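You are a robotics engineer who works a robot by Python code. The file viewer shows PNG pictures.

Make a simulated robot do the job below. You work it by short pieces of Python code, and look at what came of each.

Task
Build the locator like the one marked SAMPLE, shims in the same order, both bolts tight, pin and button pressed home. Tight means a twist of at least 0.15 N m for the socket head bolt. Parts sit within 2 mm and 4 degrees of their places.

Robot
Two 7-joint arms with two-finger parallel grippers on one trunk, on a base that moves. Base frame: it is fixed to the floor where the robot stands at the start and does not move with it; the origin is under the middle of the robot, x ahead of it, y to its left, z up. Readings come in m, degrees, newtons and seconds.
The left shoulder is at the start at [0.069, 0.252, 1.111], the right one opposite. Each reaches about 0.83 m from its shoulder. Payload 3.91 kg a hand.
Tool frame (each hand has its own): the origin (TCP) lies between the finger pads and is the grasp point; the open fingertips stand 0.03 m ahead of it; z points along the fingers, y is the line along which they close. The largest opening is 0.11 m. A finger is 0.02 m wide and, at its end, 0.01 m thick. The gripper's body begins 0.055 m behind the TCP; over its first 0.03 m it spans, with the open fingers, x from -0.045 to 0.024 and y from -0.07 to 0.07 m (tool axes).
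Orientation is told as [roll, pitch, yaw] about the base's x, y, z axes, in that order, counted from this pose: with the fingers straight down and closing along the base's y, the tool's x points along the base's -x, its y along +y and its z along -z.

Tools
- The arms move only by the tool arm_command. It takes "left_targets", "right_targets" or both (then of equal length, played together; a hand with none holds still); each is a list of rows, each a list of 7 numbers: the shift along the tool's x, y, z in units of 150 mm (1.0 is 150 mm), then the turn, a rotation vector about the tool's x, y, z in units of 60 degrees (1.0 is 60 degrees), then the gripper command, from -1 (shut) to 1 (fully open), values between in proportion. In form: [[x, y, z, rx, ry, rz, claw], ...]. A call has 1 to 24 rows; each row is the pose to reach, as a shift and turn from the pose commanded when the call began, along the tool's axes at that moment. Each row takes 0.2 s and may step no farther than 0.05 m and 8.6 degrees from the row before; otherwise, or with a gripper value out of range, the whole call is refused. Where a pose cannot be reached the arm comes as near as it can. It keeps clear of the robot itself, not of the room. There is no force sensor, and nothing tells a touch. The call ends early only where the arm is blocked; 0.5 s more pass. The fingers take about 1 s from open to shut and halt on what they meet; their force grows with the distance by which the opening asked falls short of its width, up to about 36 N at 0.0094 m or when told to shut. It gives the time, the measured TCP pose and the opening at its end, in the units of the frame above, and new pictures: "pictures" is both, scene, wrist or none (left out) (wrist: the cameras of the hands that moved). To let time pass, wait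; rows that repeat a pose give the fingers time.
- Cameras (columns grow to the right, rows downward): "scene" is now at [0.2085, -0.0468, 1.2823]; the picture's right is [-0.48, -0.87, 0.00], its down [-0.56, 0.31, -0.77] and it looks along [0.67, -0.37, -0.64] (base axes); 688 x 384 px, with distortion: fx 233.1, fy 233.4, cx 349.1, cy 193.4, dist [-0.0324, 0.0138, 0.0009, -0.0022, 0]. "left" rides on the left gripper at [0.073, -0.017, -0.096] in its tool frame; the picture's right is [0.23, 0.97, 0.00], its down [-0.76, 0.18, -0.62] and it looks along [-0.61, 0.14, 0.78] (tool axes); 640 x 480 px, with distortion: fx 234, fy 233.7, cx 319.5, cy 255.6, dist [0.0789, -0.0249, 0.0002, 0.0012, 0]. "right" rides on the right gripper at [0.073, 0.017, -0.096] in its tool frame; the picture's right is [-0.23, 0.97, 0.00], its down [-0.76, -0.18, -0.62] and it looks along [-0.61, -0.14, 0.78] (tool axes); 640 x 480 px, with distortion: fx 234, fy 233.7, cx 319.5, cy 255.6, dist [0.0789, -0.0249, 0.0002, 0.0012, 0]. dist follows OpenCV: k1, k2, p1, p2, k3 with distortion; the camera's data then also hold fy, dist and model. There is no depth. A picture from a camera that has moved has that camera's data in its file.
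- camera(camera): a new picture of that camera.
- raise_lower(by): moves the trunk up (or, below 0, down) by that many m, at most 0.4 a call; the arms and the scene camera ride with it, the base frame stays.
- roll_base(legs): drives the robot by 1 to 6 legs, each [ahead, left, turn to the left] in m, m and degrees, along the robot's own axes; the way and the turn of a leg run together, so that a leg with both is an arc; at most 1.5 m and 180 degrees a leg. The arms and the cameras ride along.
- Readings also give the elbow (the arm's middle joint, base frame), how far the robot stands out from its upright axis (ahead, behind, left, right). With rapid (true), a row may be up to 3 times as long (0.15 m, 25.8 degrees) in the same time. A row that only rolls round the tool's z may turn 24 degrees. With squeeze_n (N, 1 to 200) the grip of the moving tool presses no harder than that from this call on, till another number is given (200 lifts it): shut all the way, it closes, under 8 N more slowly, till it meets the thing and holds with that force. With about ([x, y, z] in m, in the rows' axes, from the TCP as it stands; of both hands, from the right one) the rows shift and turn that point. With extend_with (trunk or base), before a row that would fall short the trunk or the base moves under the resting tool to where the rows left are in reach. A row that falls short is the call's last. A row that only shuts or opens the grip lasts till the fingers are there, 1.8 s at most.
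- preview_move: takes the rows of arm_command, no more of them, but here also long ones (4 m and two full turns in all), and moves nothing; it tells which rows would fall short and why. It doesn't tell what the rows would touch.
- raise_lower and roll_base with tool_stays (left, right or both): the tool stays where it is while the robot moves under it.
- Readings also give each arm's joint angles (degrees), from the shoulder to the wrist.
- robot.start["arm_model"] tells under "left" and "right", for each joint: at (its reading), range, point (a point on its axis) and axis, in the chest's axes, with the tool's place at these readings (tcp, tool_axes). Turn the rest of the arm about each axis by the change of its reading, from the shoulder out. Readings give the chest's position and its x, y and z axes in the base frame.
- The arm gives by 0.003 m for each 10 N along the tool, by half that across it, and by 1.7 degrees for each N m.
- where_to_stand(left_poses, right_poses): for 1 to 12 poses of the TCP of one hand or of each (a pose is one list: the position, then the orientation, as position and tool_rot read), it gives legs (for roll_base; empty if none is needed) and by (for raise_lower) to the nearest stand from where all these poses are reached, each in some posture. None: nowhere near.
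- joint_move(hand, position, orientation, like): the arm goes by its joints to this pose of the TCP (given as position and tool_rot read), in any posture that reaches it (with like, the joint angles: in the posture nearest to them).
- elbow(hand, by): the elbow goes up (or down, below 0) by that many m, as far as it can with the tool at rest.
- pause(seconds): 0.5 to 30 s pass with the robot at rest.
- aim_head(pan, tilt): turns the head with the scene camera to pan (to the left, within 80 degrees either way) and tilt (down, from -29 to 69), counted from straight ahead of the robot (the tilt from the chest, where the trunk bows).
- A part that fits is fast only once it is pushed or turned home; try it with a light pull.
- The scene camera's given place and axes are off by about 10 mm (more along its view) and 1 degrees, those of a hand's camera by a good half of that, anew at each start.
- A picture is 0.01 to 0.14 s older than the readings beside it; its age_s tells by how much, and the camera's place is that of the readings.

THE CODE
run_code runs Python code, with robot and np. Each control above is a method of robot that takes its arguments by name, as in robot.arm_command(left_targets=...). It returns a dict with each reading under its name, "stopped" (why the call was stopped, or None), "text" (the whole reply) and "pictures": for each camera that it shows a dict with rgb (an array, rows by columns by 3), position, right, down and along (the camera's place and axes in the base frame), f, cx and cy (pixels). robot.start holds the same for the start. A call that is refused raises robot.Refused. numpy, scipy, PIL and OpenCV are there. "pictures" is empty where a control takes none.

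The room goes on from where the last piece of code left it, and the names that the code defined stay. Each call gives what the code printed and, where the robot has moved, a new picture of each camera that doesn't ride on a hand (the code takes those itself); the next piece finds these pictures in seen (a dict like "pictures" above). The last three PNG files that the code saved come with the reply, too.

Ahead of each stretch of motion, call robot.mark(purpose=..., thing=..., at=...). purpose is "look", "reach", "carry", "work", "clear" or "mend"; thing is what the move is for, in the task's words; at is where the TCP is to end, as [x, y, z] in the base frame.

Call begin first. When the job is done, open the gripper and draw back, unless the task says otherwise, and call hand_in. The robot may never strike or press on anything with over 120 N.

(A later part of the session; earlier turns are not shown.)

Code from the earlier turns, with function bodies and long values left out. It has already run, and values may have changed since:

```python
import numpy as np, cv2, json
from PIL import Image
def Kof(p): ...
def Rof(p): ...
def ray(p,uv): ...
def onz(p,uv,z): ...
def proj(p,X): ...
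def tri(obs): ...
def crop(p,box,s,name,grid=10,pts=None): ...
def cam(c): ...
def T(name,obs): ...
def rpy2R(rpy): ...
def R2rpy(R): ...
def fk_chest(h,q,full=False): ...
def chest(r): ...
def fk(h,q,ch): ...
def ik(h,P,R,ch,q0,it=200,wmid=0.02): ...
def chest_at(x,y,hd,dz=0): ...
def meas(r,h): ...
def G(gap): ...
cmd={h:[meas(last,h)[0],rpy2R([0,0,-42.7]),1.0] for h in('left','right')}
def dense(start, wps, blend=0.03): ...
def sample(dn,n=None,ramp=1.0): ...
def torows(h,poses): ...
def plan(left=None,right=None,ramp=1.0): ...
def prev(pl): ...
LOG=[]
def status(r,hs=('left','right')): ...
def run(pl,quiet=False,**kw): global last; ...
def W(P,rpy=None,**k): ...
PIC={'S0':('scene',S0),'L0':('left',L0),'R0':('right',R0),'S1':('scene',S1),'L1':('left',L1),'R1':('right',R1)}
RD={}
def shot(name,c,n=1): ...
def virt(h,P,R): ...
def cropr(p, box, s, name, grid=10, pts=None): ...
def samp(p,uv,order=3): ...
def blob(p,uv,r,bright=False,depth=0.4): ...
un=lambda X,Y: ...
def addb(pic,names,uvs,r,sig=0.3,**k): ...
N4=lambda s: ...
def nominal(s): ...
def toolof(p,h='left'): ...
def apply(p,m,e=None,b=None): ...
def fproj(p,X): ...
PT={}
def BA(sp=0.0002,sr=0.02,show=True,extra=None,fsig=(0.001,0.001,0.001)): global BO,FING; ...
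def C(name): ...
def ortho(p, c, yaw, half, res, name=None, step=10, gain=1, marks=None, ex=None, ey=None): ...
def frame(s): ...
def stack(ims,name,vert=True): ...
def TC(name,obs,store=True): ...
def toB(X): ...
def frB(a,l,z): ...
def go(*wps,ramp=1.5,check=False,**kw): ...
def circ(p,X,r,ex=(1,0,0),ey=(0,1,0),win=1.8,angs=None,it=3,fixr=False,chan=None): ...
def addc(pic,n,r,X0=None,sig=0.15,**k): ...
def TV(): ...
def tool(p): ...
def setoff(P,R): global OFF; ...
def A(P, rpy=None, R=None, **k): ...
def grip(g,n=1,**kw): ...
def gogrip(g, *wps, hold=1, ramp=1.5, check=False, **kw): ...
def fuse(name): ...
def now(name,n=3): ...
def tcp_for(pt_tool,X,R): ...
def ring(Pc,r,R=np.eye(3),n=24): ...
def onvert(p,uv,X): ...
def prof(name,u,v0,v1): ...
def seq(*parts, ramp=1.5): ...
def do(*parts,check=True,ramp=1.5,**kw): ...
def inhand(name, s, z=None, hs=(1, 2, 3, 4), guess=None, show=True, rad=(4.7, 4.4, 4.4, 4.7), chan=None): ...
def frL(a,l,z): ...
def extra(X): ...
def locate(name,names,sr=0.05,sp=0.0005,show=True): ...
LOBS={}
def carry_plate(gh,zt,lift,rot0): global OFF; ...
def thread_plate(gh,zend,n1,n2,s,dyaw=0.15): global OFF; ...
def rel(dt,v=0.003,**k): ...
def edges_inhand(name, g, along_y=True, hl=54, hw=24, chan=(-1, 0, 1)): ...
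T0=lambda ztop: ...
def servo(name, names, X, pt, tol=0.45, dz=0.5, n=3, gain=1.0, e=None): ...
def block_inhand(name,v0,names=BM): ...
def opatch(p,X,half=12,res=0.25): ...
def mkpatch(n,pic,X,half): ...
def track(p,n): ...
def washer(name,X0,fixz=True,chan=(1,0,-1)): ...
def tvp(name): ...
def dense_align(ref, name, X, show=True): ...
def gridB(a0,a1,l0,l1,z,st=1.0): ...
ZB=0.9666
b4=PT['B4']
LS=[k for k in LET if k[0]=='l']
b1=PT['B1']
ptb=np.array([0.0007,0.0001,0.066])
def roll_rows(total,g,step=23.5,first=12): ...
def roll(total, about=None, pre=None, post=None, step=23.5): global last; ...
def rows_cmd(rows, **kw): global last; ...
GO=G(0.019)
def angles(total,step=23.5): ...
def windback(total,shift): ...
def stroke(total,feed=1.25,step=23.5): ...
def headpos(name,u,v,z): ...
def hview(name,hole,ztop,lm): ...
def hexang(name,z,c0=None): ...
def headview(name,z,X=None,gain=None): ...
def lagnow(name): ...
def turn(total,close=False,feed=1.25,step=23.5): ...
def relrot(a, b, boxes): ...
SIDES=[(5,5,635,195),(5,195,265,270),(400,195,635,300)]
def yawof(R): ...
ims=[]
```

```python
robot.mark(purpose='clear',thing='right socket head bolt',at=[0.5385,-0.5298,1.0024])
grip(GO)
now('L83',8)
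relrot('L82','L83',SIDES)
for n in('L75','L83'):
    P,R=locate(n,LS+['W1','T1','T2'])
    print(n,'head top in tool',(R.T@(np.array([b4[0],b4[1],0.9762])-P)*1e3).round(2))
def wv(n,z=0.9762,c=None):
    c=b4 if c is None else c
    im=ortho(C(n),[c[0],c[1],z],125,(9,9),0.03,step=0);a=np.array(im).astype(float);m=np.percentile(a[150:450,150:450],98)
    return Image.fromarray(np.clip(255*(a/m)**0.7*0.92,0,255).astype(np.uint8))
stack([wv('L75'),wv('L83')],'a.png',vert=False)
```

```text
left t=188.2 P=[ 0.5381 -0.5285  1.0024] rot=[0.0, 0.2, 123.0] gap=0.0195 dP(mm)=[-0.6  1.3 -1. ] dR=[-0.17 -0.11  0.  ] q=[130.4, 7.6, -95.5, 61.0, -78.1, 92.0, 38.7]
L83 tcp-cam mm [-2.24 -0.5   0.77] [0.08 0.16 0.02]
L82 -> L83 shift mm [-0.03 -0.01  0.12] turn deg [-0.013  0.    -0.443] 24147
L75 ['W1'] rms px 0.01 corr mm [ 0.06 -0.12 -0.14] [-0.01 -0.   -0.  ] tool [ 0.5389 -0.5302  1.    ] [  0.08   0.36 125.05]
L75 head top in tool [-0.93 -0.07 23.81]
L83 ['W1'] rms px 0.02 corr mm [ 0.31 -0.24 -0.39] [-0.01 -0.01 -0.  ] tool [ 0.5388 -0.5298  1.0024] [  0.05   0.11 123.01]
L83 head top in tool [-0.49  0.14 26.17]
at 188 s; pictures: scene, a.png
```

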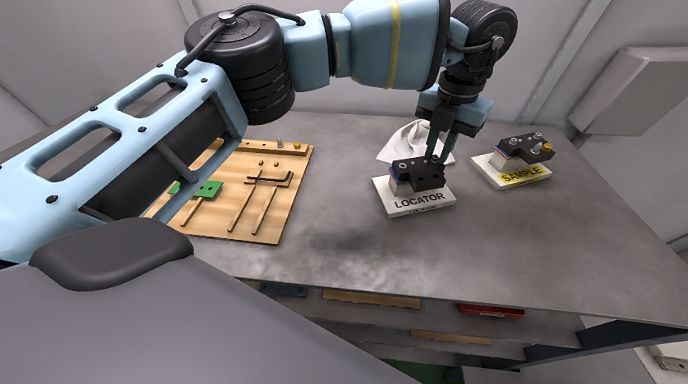

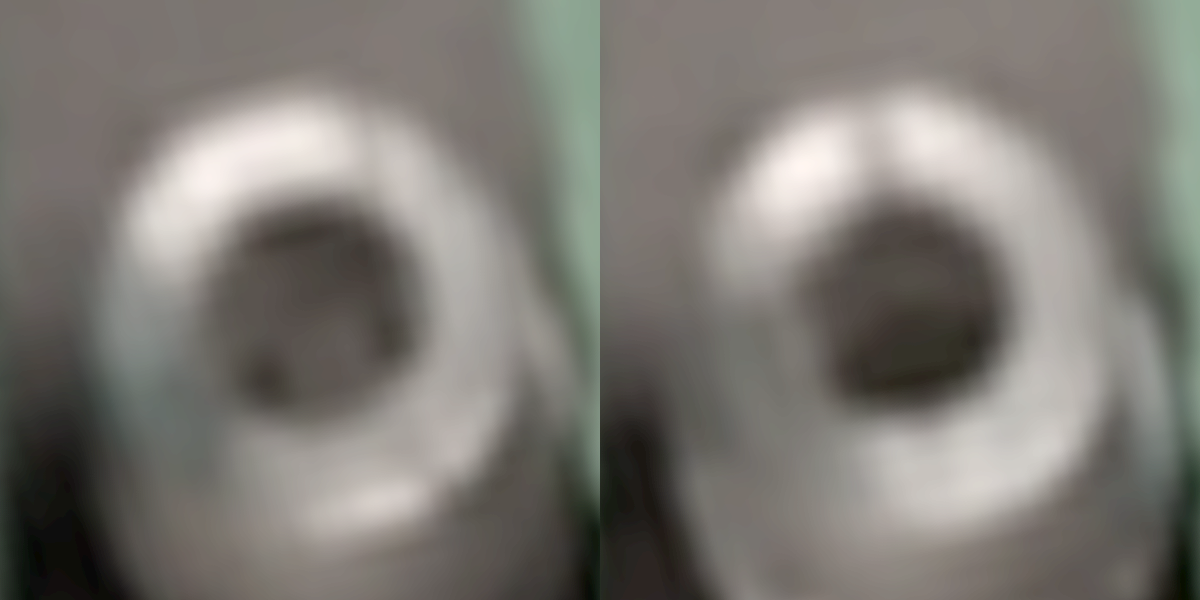

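```python
for c,r in LOG:
    if 112<r['time']<152 and 'left' in c: print(r['time'],np.round(c['left'][0],4),R2rpy(c['left'][1]).round(1),round(c['left'][2],2),'|',r['left_position'],r['left_tool_rot'],r['left_finger_gap'],r['left_joint angles'])
for k in range(56,68):
    n=f'L{k}'
    if n in RD:
        r=RD[n];P,R=tool(C(n));print(n,r['time'],P.round(4),R2rpy(R).round(2),r['left_finger_gap'],[x for x,_ in LOBS.get(n,[])])
print(ptb)
```

```text
112.3 [ 0.5381 -0.5287  1.0086] [ 0.1 -0.2 87.3] -0.6 | [0.5396, -0.5282, 1.0079] [0.0, 0.1, 87.4] 0.0221 [131.9, 7.7, -96.5, 61.2, -76.6, 92.0, 3.1]
116.0 [ 0.6685 -0.0993  0.9356] [ 0.  0. 66.] -0.53 | [0.6684, -0.0992, 0.9335] [-0.1, 0.2, 66.2] 0.0252 [129.1, 84.4, -98.5, 116.3, -88.2, 90.8, -39.4]
117.2 [ 0.6698 -0.0997  0.9181] [ 0.  0. 66.] -0.53 | [0.6681, -0.0989, 0.9192] [-0.2, 0.2, 66.2] 0.0253 [127.1, 84.2, -99.4, 116.0, -89.7, 88.3, -39.5]
118.4 [ 0.6698 -0.0997  0.9181] [ 0.  0. 66.] -1 | [0.6677, -0.0989, 0.9191] [0.0, 0.2, 66.2] 0.0144 [127.1, 84.2, -99.4, 116.0, -89.7, 88.4, -39.5]
121.9 [ 0.5415 -0.4574  1.0076] [ 0.1 -0.2 87.3] -1.0 | [0.5404, -0.4553, 1.007] [0.0, -0.3, 87.6] 0.0144 [134.0, 21.6, -97.1, 82.9, -76.0, 90.5, 10.5]
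123.0 [ 0.5423 -0.4583  1.0008] [ 0.1 -0.2 87.3] -1.0 | [0.5422, -0.4584, 1.0006] [0.0, -0.3, 87.6] 0.0144 [133.4, 21.3, -97.3, 82.3, -76.4, 90.1, 10.1]
123.7 [ 0.542  -0.458   0.9966] [ 0.1 -0.2 87.3] -1.0 | [0.541, -0.4574, 0.9972] [0.0, -0.3, 87.5] 0.0144 [133.1, 21.3, -97.4, 82.6, -76.7, 89.8, 10.4]
125.4 [ 0.542  -0.458   1.0086] [ 0.1 -0.2 87.3] -0.6 | [0.5417, -0.4577, 1.0082] [0.0, -0.3, 87.6] 0.0222 [134.0, 21.3, -96.8, 82.0, -76.0, 90.9, 10.1]
128.8 [ 0.8255 -0.0978  0.9733] [ 0.  0. 66.] -0.6 | [0.8247, -0.0985, 0.9712] [-0.2, -0.1, 66.5] 0.0222 [132.0, 68.8, -99.1, 75.0, -86.4, 93.9, -65.1]
130.6 [ 0.8265 -0.0974  0.9563] [ 0.2  0.1 65.6] -1 | [0.825, -0.0965, 0.9553] [0.2, 0.1, 65.9] 0.0121 [130.0, 68.9, -99.4, 74.7, -86.4, 92.1, -65.9]
135.9 [ 0.5384 -0.5295  1.0476] [   0.    0. -120.] -1.0 | [0.5378, -0.5287, 1.0474] [0.2, 0.0, -120.2] 0.0121 [138.7, 5.8, -102.7, 57.9, -68.1, 91.8, 152.7]
137.0 [ 0.5383 -0.5305  1.0373] [   0.    0. -120.] -1.0 | [0.5383, -0.531, 1.037] [0.2, 0.0, -120.0] 0.0121 [137.8, 5.8, -103.0, 58.2, -68.5, 90.9, 152.9]
138.1 [ 0.538  -0.5303  1.0293] [   0.    0. -120.] -1.0 | [0.5384, -0.5302, 1.0293] [0.3, -0.1, -120.0] 0.0121 [137.2, 6.1, -103.3, 59.0, -68.9, 90.0, 153.3]
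139.5 [ 0.538  -0.5303  1.0048] [   0.    0. -120.] -1.0 | [0.5372, -0.5307, 1.0041] [0.2, 0.0, -120.0] 0.0121 [135.3, 6.6, -104.2, 60.8, -70.1, 87.6, 154.2]
140.2 [ 0.538  -0.5303  1.0018] [   0.    0. -120.] -1.0 | [0.5372, -0.5307, 1.0041] [0.3, -0.1, -120.0] 0.0121 [135.2, 6.7, -104.2, 60.8, -70.2, 87.5, 154.2]
143.6 [ 0.5384 -0.5304  1.0018] [  0.   0. -80.] -1.0 | [0.5387, -0.5287, 1.0026] [0.0, -0.2, -80.0] 0.0121 [126.8, 7.8, -88.2, 61.1, -84.7, 96.0, -163.7]
147.7 [ 0.5385 -0.5299  1.0036] [   0.    0. -108.] -0.65 | [0.5389, -0.5301, 1.0042] [0.1, -0.1, -107.6] 0.019 [135.3, 6.8, -104.4, 61.0, -69.9, 87.3, 166.6]
151.7 [ 0.5385 -0.5299  1.0024] [  0.   0. -80.] -1 | [0.5377, -0.53, 1.0016] [0.0, -0.1, -79.8] 0.0115 [126.2, 7.7, -87.8, 61.0, -85.2, 96.2, -163.4]
L56 121.9 [ 0.5401 -0.4558  1.0067] [ 0.03 -0.24 87.52] 0.0144 ['low6', 'W4']
L57 123.0 [ 0.5422 -0.4581  1.0003] [ 0.06 -0.29 87.47] 0.0144 ['low6', 'W4']
L58 123.7 [ 0.541  -0.4578  0.9968] [ 0.04 -0.22 87.43] 0.0144 ['low6', 'W4']
L59 125.4 [ 0.5418 -0.4576  1.0087] [ 0.03 -0.23 87.46] 0.0222 ['low6', 'W4']
L60 128.8 [ 0.8245 -0.0983  0.9719] [-0.21 -0.07 66.43] 0.0222 []
L61 130.6 [ 0.8253 -0.097   0.9547] [ 0.23  0.03 65.91] 0.0121 []
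L62 135.9 [ 0.5379 -0.5289  1.0469] [   0.19    0.02 -120.21] 0.0121 ['low0', 'W4', 'W1']
L63 137.0 [ 0.5384 -0.5302  1.0362] [   0.15   -0.03 -120.08] 0.0121 ['low0', 'W1']
L64 138.1 [ 0.5379 -0.53    1.0287] [   0.28   -0.06 -120.16] 0.0121 ['low0', 'W1']
L65 139.5 [ 0.5379 -0.53    1.0035] [   0.19    0.05 -120.07] 0.0121 ['low0', 'W1']
L66 140.2 [ 0.5379 -0.5299  1.0034] [   0.26   -0.02 -120.05] 0.0121 ['low0', 'W1']
L67 143.6 [ 0.5381 -0.53    1.0024] [  0.03  -0.27 -80.01] 0.0121 ['W1']
[0.0007 0.0001 0.066 ]
at 188 s; pictures: none, as the robot has not moved
```

```python
Pb=PT['bolt1']+[0,0,0.0412]
robot.mark(purpose='reach',thing='second socket head bolt',at=[float(x) for x in Pb-[0,0,0.0184]])
c=cmd['left'][0]
go(W(c+[0,0,0.035],[0,0,118],v=0.022,b=0.02),W([0.80,-0.12,1.025],[0,0,68],g=-0.6,b=0.05),W(Pb+[0,0,0.022],[0,0,66],v=0.03,b=0.015),W(Pb,[0,0,66],v=0.012),check=True)
now('L84',6)
P,R=tool(C('L84'));print(P,R2rpy(R))
p=C('L84');uv=fproj(p,PT['bolt1'])[0];print(uv)
q=dict(PIC['L84'][1]);q['rgb']=np.clip(q['rgb'].astype(float)*1.3,0,255).astype(np.uint8)
cropr(q,(uv[0]-25,uv[1]-30,uv[0]+25,uv[1]+20),16,'a.png',grid=5,pts=fproj(p,ring(PT['bolt1'],0.0065)))
Image.fromarray(PIC['L84'][1]['rgb']).rotate(180).resize((1280,960),Image.BICUBIC).save('b.png')
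```

```text
19 rows: every row is in reach
left t=192.4 P=[ 0.843  -0.0545  0.9701] rot=[0.0, 0.2, 66.4] gap=0.0217 dP(mm)=[-1.   1.2 -3.2] dR=[-0.18  0.08  0.4 ] q=[127.8, 71.2, -93.7, 69.8, -88.7, 95.4, -72.5]
L84 tcp-cam mm [0.95 1.78 1.  ] [ 0.01  0.04 -0.06]
[ 0.844  -0.0544  0.9706] [ 0.0072  0.1761 66.3641]
[321.5706 216.5045]
at 192 s; pictures: scene, a.png, b.png
```

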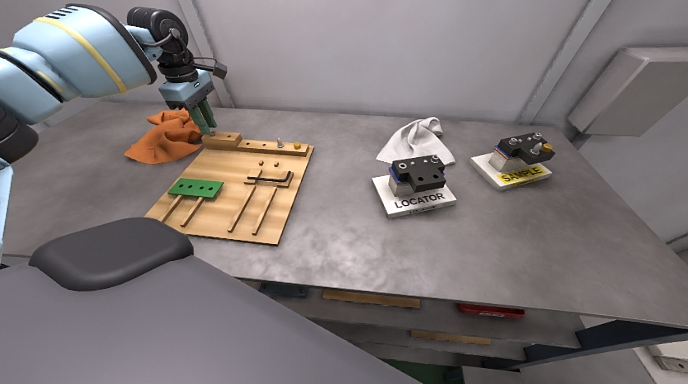

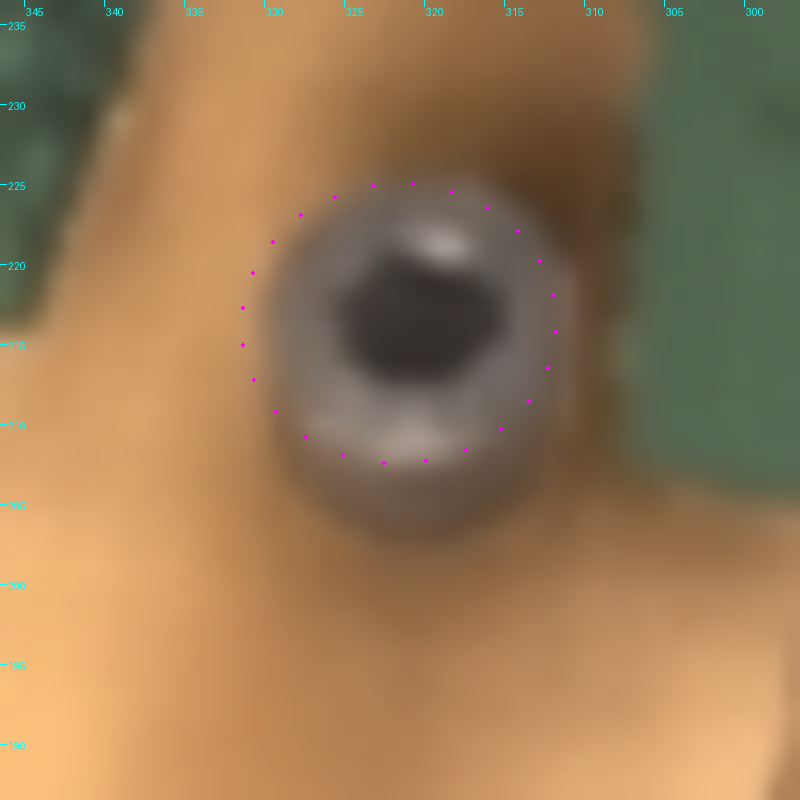

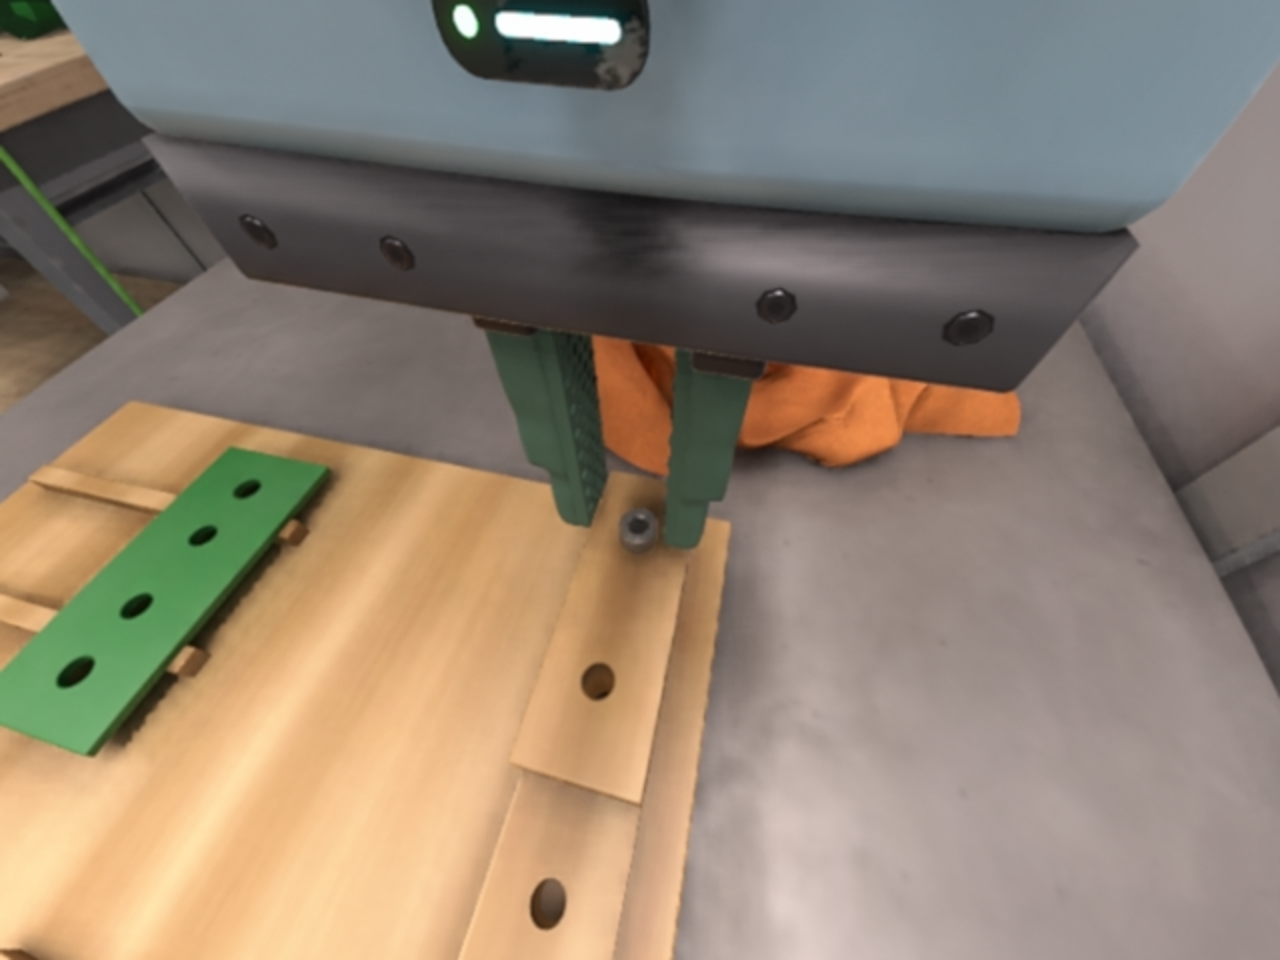

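```python
p=C('L84');P,R=tool(p);X=onz(p,(320.3,216.6),0.9321);print('fused',X,(R.T@(X-P)*1e3).round(2))
P,R=locate('L84',N4('grn'));p=C('L84');X=onz(p,(320.3,216.6),0.9321);print('located',X,(R.T@(X-P)*1e3).round(2))
for n in('L60','L61'):
    P_,R_=tool(C(n));print(n,P_);P_,R_=locate(n,N4('grn'))
# the held first bolt's head in the tool frame, for reference
stack([headview('L61',0.0228),headview('L84',(R.T@(X-P))[2])],'a.png',vert=False)
```

```text
fused [ 0.8449 -0.0558  0.9321] [ 0.75 -1.35 38.5 ]
L84 ['grn1', 'grn2', 'grn3', 'grn4'] rms px 0.05 corr mm [-0.43 -0.29  0.26] [-0.01  0.02  0.  ] tool [ 0.8435 -0.0547  0.9708] [ 0.02  0.2  66.37]
located [ 0.8444 -0.0559  0.9321] [ 0.63 -1.31 38.73]
L60 [ 0.8245 -0.0983  0.9719]
L60 ['grn1', 'grn2', 'grn3', 'grn4'] rms px 0.08 corr mm [ 0.23  0.47 -0.37] [-0.01 -0.01 -0.02] tool [ 0.8247 -0.0978  0.9715] [-0.22 -0.07 66.41]
L61 [ 0.8253 -0.097   0.9547]
L61 ['grn1', 'grn2', 'grn3', 'grn4'] rms px 0.03 corr mm [ 0.08  0.43 -0.19] [ 0.   -0.01 -0.01] tool [ 0.8254 -0.0965  0.9545] [ 0.22  0.03 65.91]
at 192 s; pictures: a.png
```

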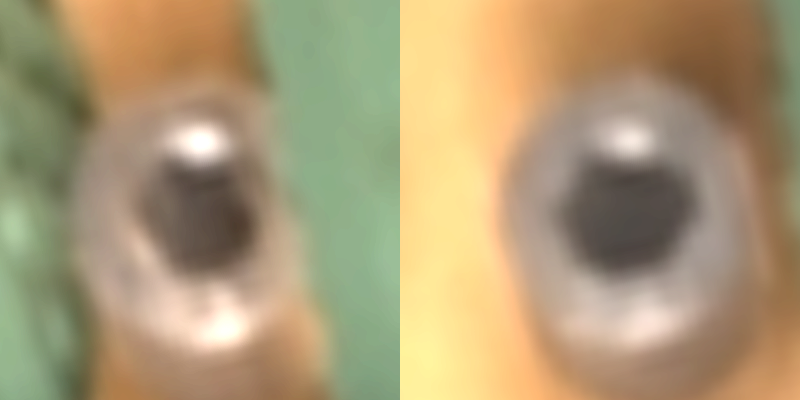

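```python
do([rel([0.5,-1.1,7],v=0.008,b=0.004),rel([0.55,-1.2,15.6],v=0.006)],('g',-1),check=False)
now('L85',6);P,R=locate('L85',N4('grn'));X=np.array([0.8444,-0.0559,0.9321]);print((R.T@(X-P)*1e3).round(2))
stack([headview('L61',0.0224),headview('L85',(R.T@(X-P))[2])],'a.png',vert=False)
```

```text
left t=194.0 P=[ 0.8444 -0.0557  0.9567] rot=[0.1, 0.1, 65.9] gap=0.0123 dP(mm)=[-0.5  1.  -1. ] dR=[-0.05  0.13 -0.1 ] q=[126.0, 71.3, -93.9, 69.9, -88.6, 93.5, -72.8]
L85 tcp-cam mm [-0.53  0.07 -0.59] [-0.   -0.15  0.03]
L85 ['grn1', 'grn2', 'grn3', 'grn4'] rms px 0.04 corr mm [-0.01 -0.04 -0.36] [-0.01 -0.   -0.  ] tool [ 0.8443 -0.056   0.956 ] [ 0.09  0.21 65.92]
[-0.22 -0.05 23.93]
at 194 s; pictures: scene, a.png
```

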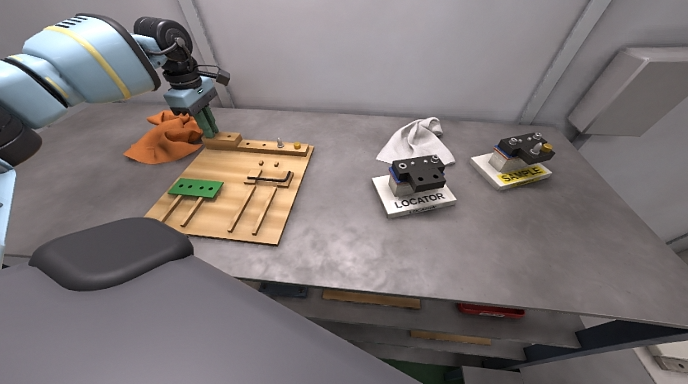

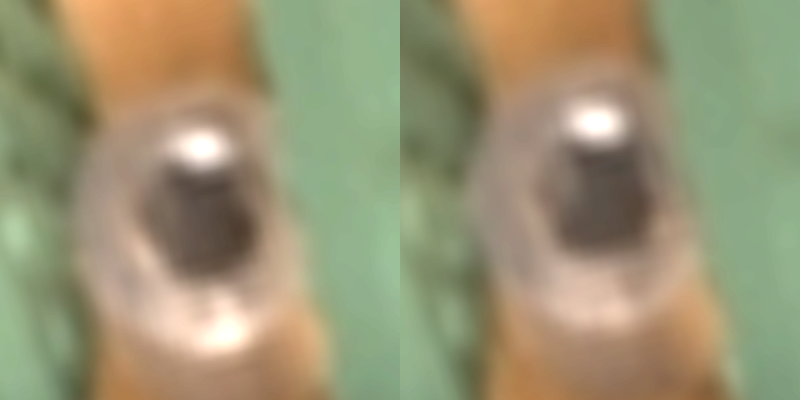

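```python
ptb2=np.array([-0.0003,0.0001,0.0673])
Ph=np.array([b1[0],b1[1],ZB+0.0815])
robot.mark(purpose='carry',thing='second socket head bolt',at=[float(b1[0]),float(b1[1]),1.0045])
c=cmd['left'][0]
go(W(c+[0,0,0.048],[0,0,78],v=0.018,b=0.008,w=8.5),W([0.80,-0.125,1.055],[0,0,105],w=8.5,b=0.03),W([0.63,-0.36,1.072],[0,0,190],w=8.5,b=0.05),W(Ph+[0.003,0.005,0.012],[0,0,238],w=8.5,b=0.01),W(Ph,[0,0,240],v=0.01,w=8.5),check=True)
now('L86',6);P,R=locate('L86',LS+['W1','T1','T2']);setoff(P,R)
print('hole in tool',(R.T@(b1+[0,0,0.0016]-P)*1e3).round(2))
Image.fromarray(PIC['L86'][1]['rgb']).rotate(180).resize((1280,960),Image.BICUBIC).save('b.png')
def tipview(n,pt,hole,s=14):
    p=dict(PIC[n][1]);p['rgb']=np.clip(255*(p['rgb']/255.)**0.75*1.25,0,255).astype(np.uint8)
    uv=fproj(TV(),pt)[0]
    pts=np.vstack([fproj(TV(),ring(pt,0.004,n=16)),fproj(C(n),ring(hole,0.0042,n=16))])
    cropr(p,(uv[0]-22,uv[1]-22,uv[0]+22,uv[1]+34),s,'t.png',grid=5,pts=pts);return Image.open('t.png').copy()
stack([tipview('L62',ptb,PT['W4']),tipview('L86',ptb2,PT['W1'])],'a.png',vert=False)
```

```text
25 rows: every row is in reach
left t=200.0 P=[ 0.5425 -0.4577  1.048 ] rot=[0.2, 0.0, -120.2] gap=0.0123 dP(mm)=[ 0.8 -0.1 -0.1] dR=[-0.1  -0.17 -0.2 ] q=[139.3, 20.4, -99.2, 80.0, -71.1, 91.5, 160.8]
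L86 tcp-cam mm [ 0.07  0.1  -0.92] [-0.12  0.05  0.02]
L86 ['let0', 'low0', 'low1', 'W1'] rms px 0.19 corr mm [-0.05  0.11 -0.29] [-0.01  0.01  0.02] tool [ 0.5424 -0.4576  1.0473] [   0.12   -0.05 -120.17]
offset cmd-actual mm [-0.71  0.01  0.83] [0.1  0.08 0.17]
hole in tool [-0.29 -0.78 79.07]
at 200 s; pictures: scene, b.png, t.png, a.png
```

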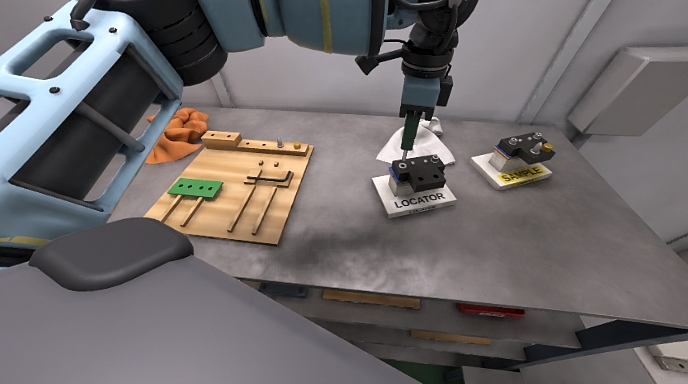

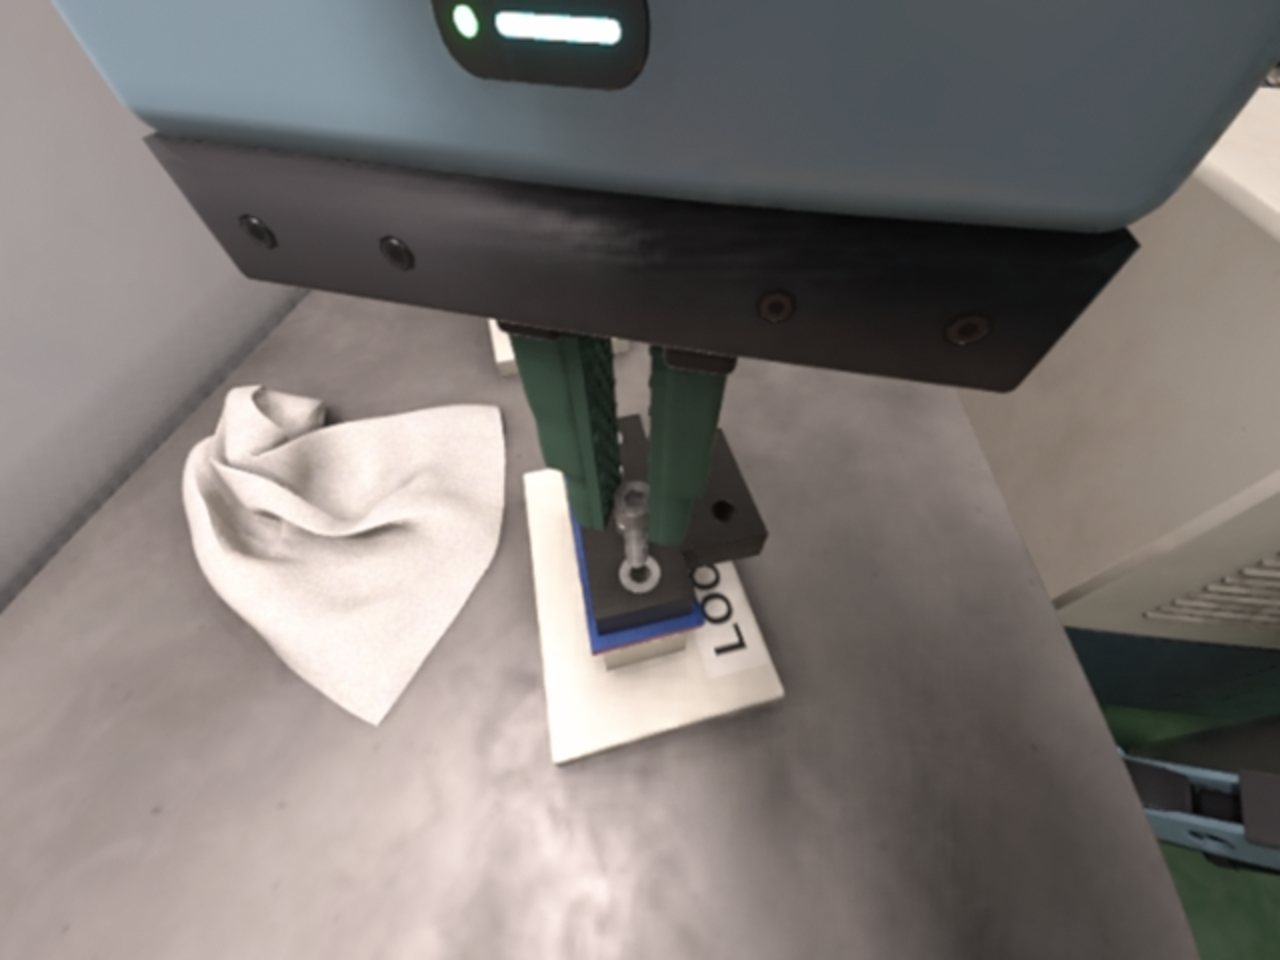

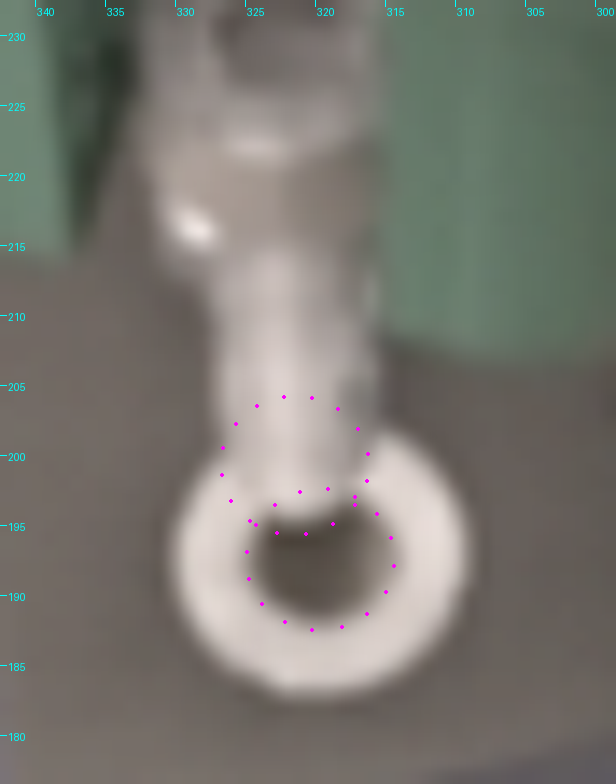

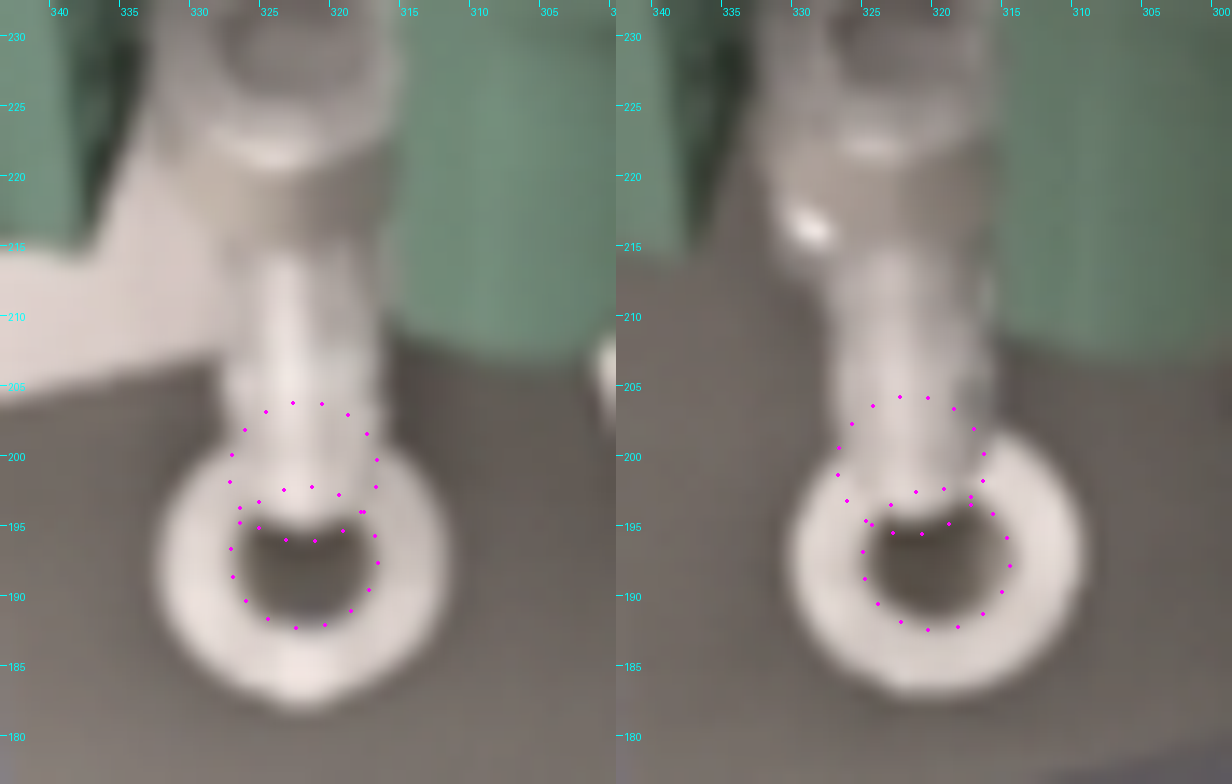

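```python
ptb2=np.array([-0.0006,0.0001,0.0673]);aim=b1+[-0.00025,0,0.0016]
go(rel([0.15,-0.85,9.3],v=0.004))
now('L87',6);P,R=locate('L87',LS+['W1','T1']);setoff(P,R)
e=(R.T@(aim-P)-ptb2)*1e3;print('aim - tip',e.round(2))
stack([tipview('L63',ptb,PT['W4']),tipview('L87',ptb2,PT['W1'])],'a.png',vert=False)
```

```text
left t=201.1 P=[ 0.5413 -0.4574  1.0374] rot=[0.2, 0.0, -120.2] gap=0.0123 dP(mm)=[ 0.3 -0.3 -1.4] dR=[-0.1  -0.17 -0.2 ] q=[138.5, 20.6, -99.6, 80.9, -71.7, 90.5, 161.3]
L87 tcp-cam mm [-0.57 -0.65 -0.87] [ 0.03 -0.1   0.05]
L87 ['let0', 'low0', 'low1', 'W1'] rms px 0.11 corr mm [-0.5  -0.19  0.12] [-0.03  0.07  0.01] tool [ 0.5411 -0.4576  1.0372] [   0.17    0.01 -120.15]
offset cmd-actual mm [-0.11  0.49  1.65] [0.08 0.15 0.15]
aim - tip [ 0.69 -0.01  1.65]
at 201 s; pictures: scene, t.png, a.png
```

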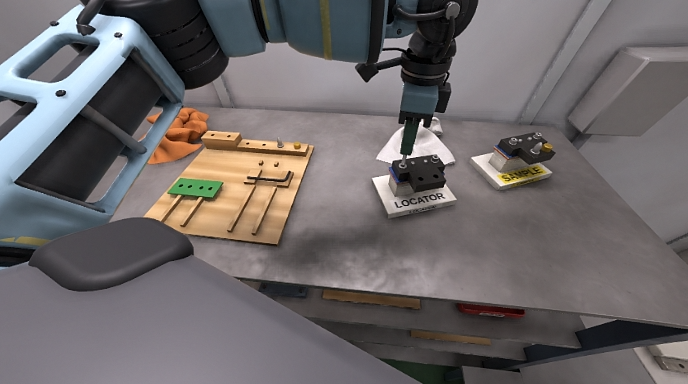

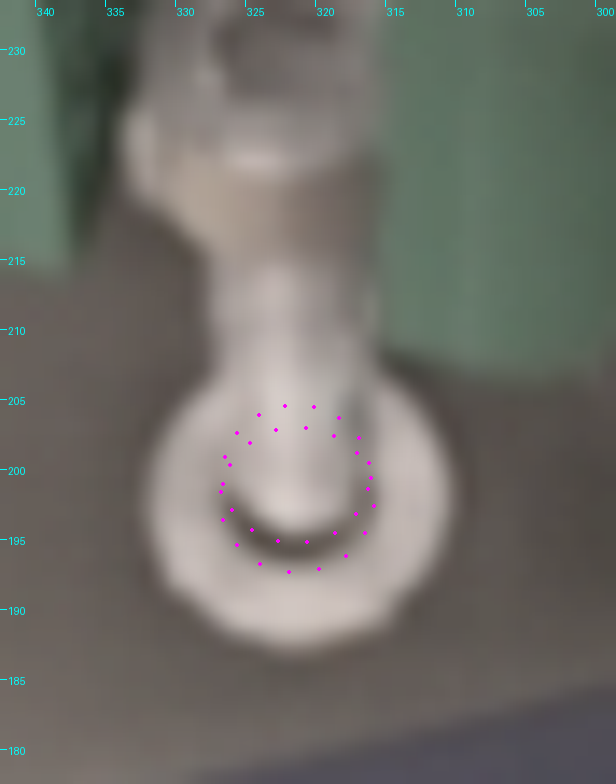

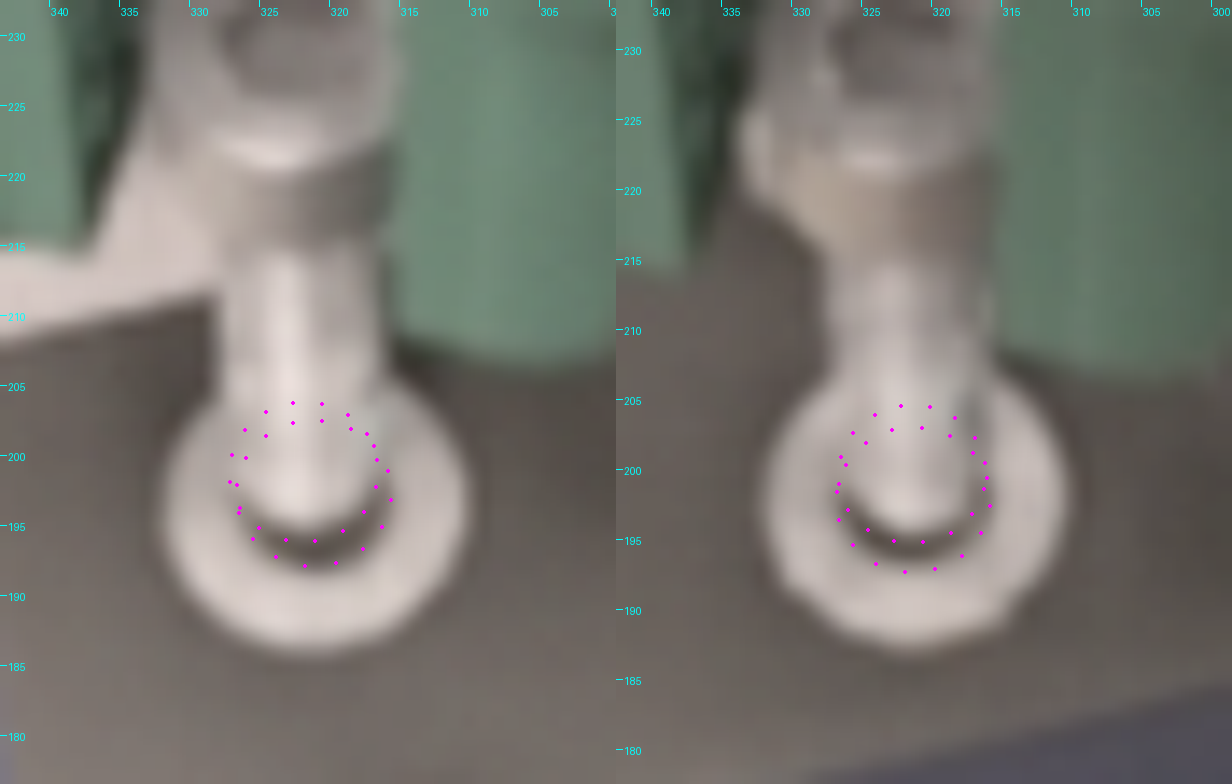

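```python
go(rel([0.35,0,1.0],v=0.002,b=0),rel([0.35,0,8],v=0.003),ramp=1.0)
now('L88',6);P,R=locate('L88',LS+['W1','T1']);print('cmd-actual',((cmd['left'][0]-P)*1e3).round(2))
e=(R.T@(aim-P)-ptb2)*1e3;print('aim - tip',e.round(2))
stack([tipview('L87',ptb2,PT['W1']),tipview('L88',ptb2,PT['W1'])],'a.png',vert=False)
```

```text
left t=202.3 P=[ 0.5406 -0.4567  1.0286] rot=[0.2, 0.0, -120.2] gap=0.0123 dP(mm)=[-0.6  0.1 -2.2] dR=[-0.1  -0.17 -0.2 ] q=[137.9, 20.9, -99.9, 81.6, -72.2, 89.7, 161.5]
L88 tcp-cam mm [-0.24 -0.68  0.37] [-0.08  0.02  0.06]
L88 ['let0', 'low0', 'low1', 'T1'] rms px 0.14 corr mm [ 0.54 -0.19  0.2 ] [0.01 0.01 0.01] tool [ 0.5415 -0.457   1.029 ] [   0.14   -0.01 -120.15]
cmd-actual [-0.31  0.19  1.82]
aim - tip [ 0.    0.02 -6.52]
at 202 s; pictures: scene, t.png, a.png
```

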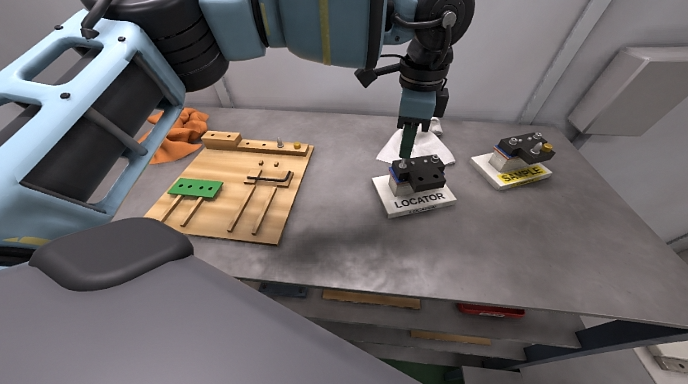

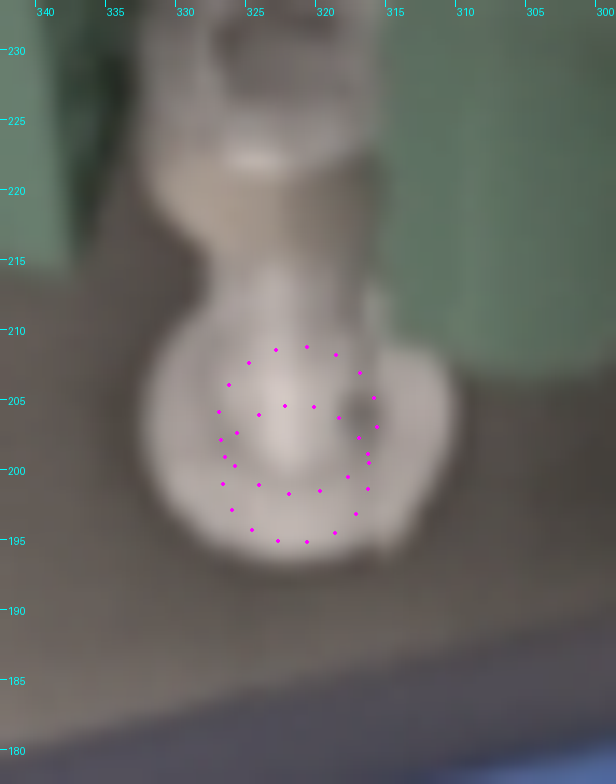

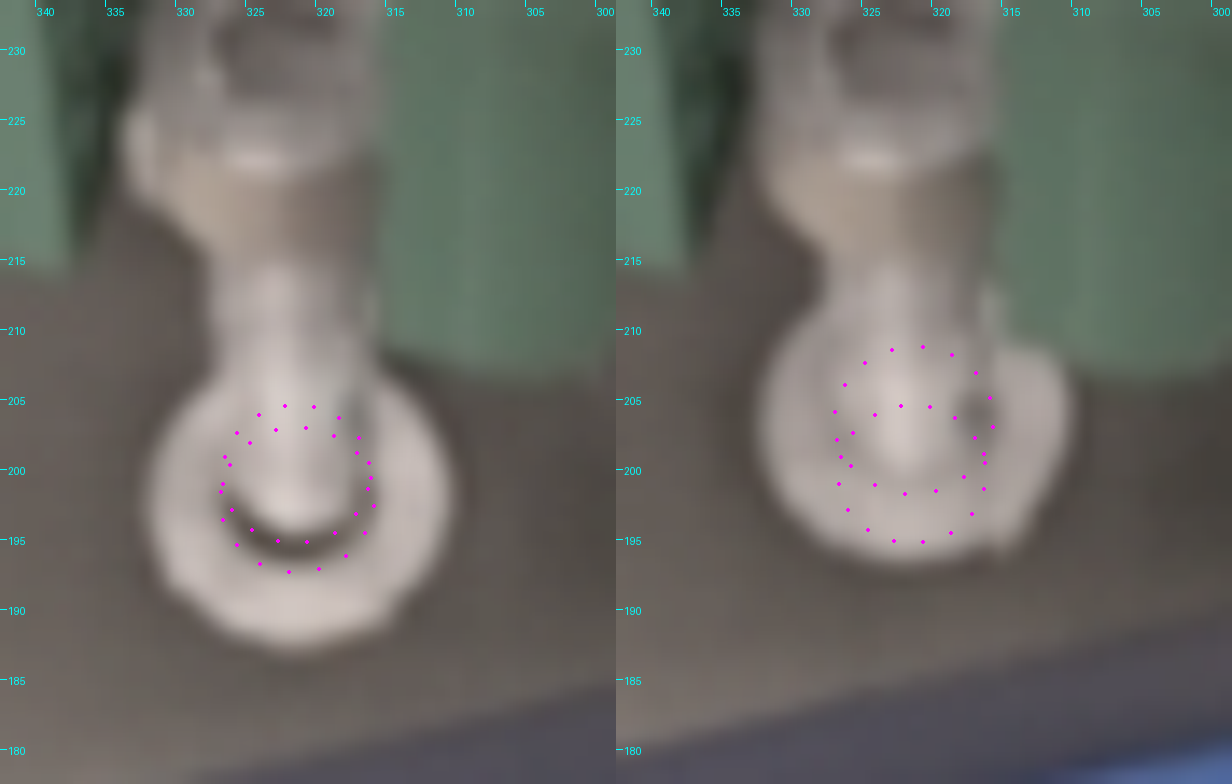

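```python
go(rel([0.1,0.15,20],v=0.009,b=0),rel([0.1,0.15,26.8],v=0.004))
now('L89',6);P,R=locate('L89',LS+['T1']);print('cmd',cmd['left'][0],'cmd-actual',((cmd['left'][0]-P)*1e3).round(2))
print('hole in tool',(R.T@(b1-P)*1e3).round(2))
def hv(n,c,z):
    p=dict(PIC[n][1]);p['rgb']=np.clip(255*(p['rgb']/255.)**0.75*1.25,0,255).astype(np.uint8)
    cropr(p,(300,195,344,245),14,'t.png',grid=5,pts=fproj(C(n),ring([c[0],c[1],z],0.0065)));return Image.open('t.png').copy()
stack([hv('L66',b4,0.9806),hv('L89',b1,0.9806)],'a.png',vert=False)
```

```text
left t=203.8 P=[ 0.5411 -0.4561  1.0056] rot=[0.4, -0.1, -120.0] gap=0.0123 dP(mm)=[-0.3  0.7  1.6] dR=[-0.29 -0.3   0.  ] q=[135.9, 21.3, -100.9, 83.0, -74.1, 87.4, 162.4]
L89 tcp-cam mm [ 0.62 -1.47 -0.66] [ 0.01 -0.   -0.13]
L89 ['let0', 'low0', 'low1', 'low2', 'T1'] rms px 0.2 corr mm [ 0.37 -0.55 -0.27] [-0.    0.01  0.02] tool [ 0.5419 -0.4573  1.005 ] [   0.39   -0.11 -120.06]
cmd [ 0.5414 -0.4568  1.004 ] cmd-actual [-0.58  0.55 -1.01]
hole in tool [-0.34 -0.34 38.41]
at 204 s; pictures: scene, t.png, a.png
```

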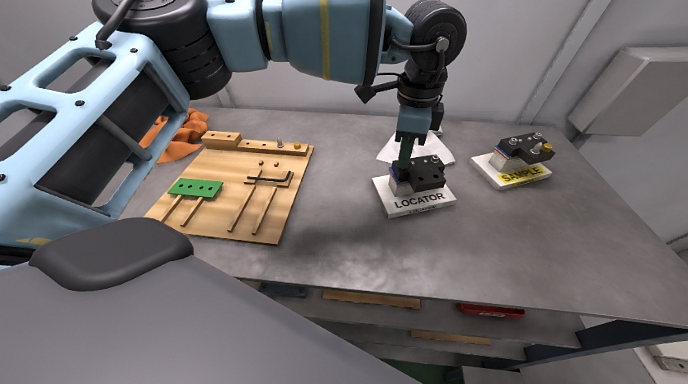

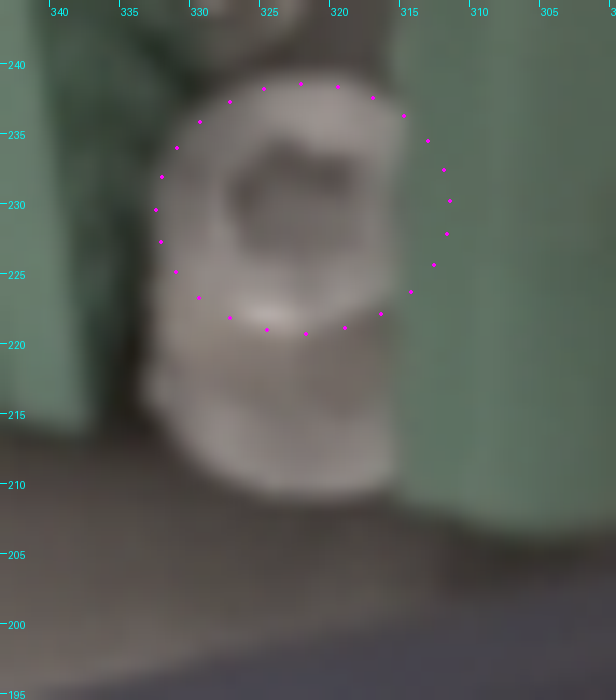

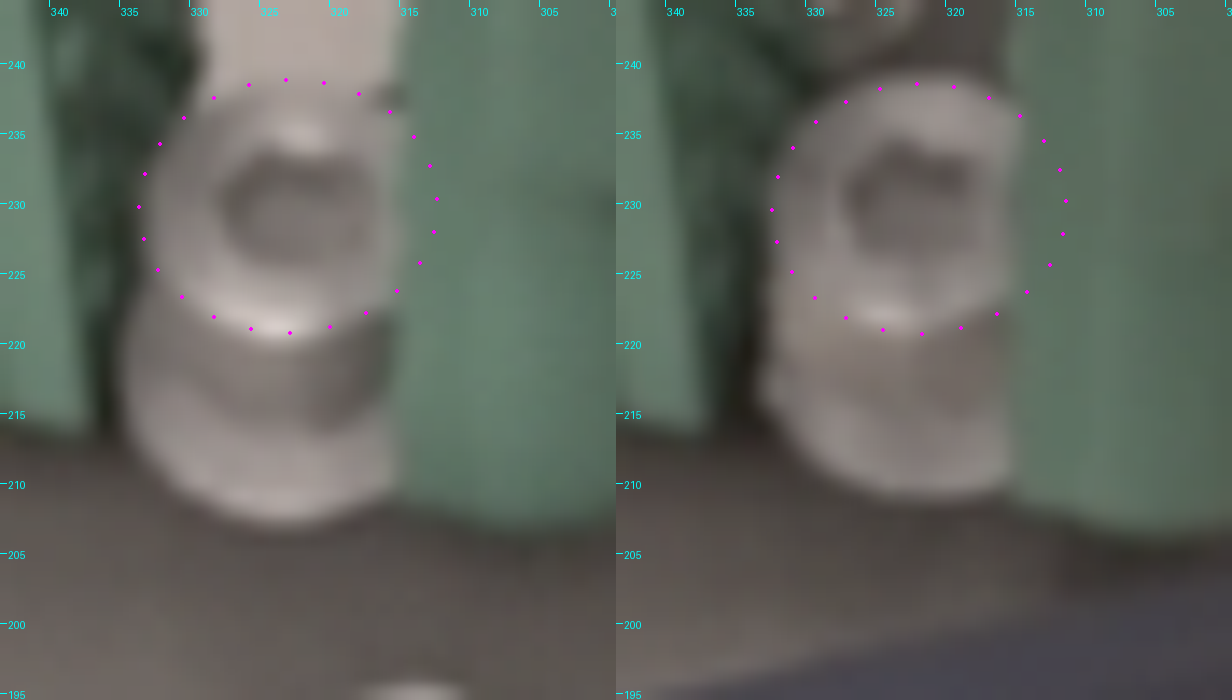

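```python
robot.mark(purpose='work',thing='second socket head bolt (screw in)',at=[float(b1[0]),float(b1[1]),1.0025])
roll(325,about=[-0.0004,0,0])
now('L90',4);P,R=locate('L90',LS+['T1','T2']);print('cmd',cmd['left'][0],'cmd-actual',((cmd['left'][0]-P)*1e3).round(2),'hole in tool',(R.T@(b1-P)*1e3).round(2))
c=cmd['left'];tgt=np.array([b1[0]-0.0001,b1[1]+0.0001,1.0046]);sh=c[1].T@(tgt-c[0])*1e3;print(sh)
windback(328,tuple(sh))
now('L91',6);P,R=locate('L91',LS+['T1','T2']);print('cmd',cmd['left'][0],'cmd-actual',((cmd['left'][0]-P)*1e3).round(2),'hole in tool',(R.T@(b1-P)*1e3).round(2))
hexang('L91',P[2]-0.9797)
stack([hv('L68',b4,0.9797),hv('L91',b1,0.9797)],'a.png',vert=False)
```

```text
left t=207.2 P=[ 0.5424 -0.4565  1.0038] rot=[0.0, -0.4, -84.5] gap=0.0123 dP(mm)=[ 1.3  0.2 -0.2] dR=[-0.4  -0.04  0.5 ] q=[126.0, 22.0, -85.1, 83.2, -84.7, 97.8, -160.1]
L90 tcp-cam mm [ 0.86  1.56 -0.9 ] [-0.05 -0.07 -0.03]
L90 ['let0', 'let1', 'let2', 'low0', 'low1', 'low2', 'T1', 'T2'] rms px 0.29 corr mm [ 0.65 -0.19  0.74] [0.   0.15 0.1 ] tool [ 0.5422 -0.4571  1.004 ] [ -0.18  -0.34 -84.42]
cmd [ 0.5411 -0.4567  1.004 ] cmd-actual [-1.05  0.43 -0.02] hole in tool [-0.22 -0.43 37.42]
[-0.857   0.3678 -0.6   ]
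left t=211.4 P=[ 0.5414 -0.4574  1.0039] rot=[0.3, 0.1, -116.5] gap=0.0192 dP(mm)=[-0.2  0.1 -0.7] dR=[-0.05 -0.31  0.5 ] q=[136.0, 21.1, -100.9, 82.8, -74.0, 87.6, 165.9]
L91 tcp-cam mm [ 1.2   0.51 -1.66] [-0.05 -0.01 -0.06]
L91 ['let0', 'low0', 'low1', 'low2', 'T1'] rms px 0.23 corr mm [ 0.53 -0.17  0.65] [0.01 0.01 0.02] tool [ 0.5414 -0.458   1.0037] [   0.25    0.11 -116.53]
cmd [ 0.5416 -0.4575  1.0046] cmd-actual [0.14 0.45 0.89] hole in tool [ 0.35 -0.11 37.11]
L91 socket centre [ 0.35  0.06 24.01] d 6.31 corner angle 51.7 amp 0.062
at 211 s; pictures: scene, t.png, a.png
```

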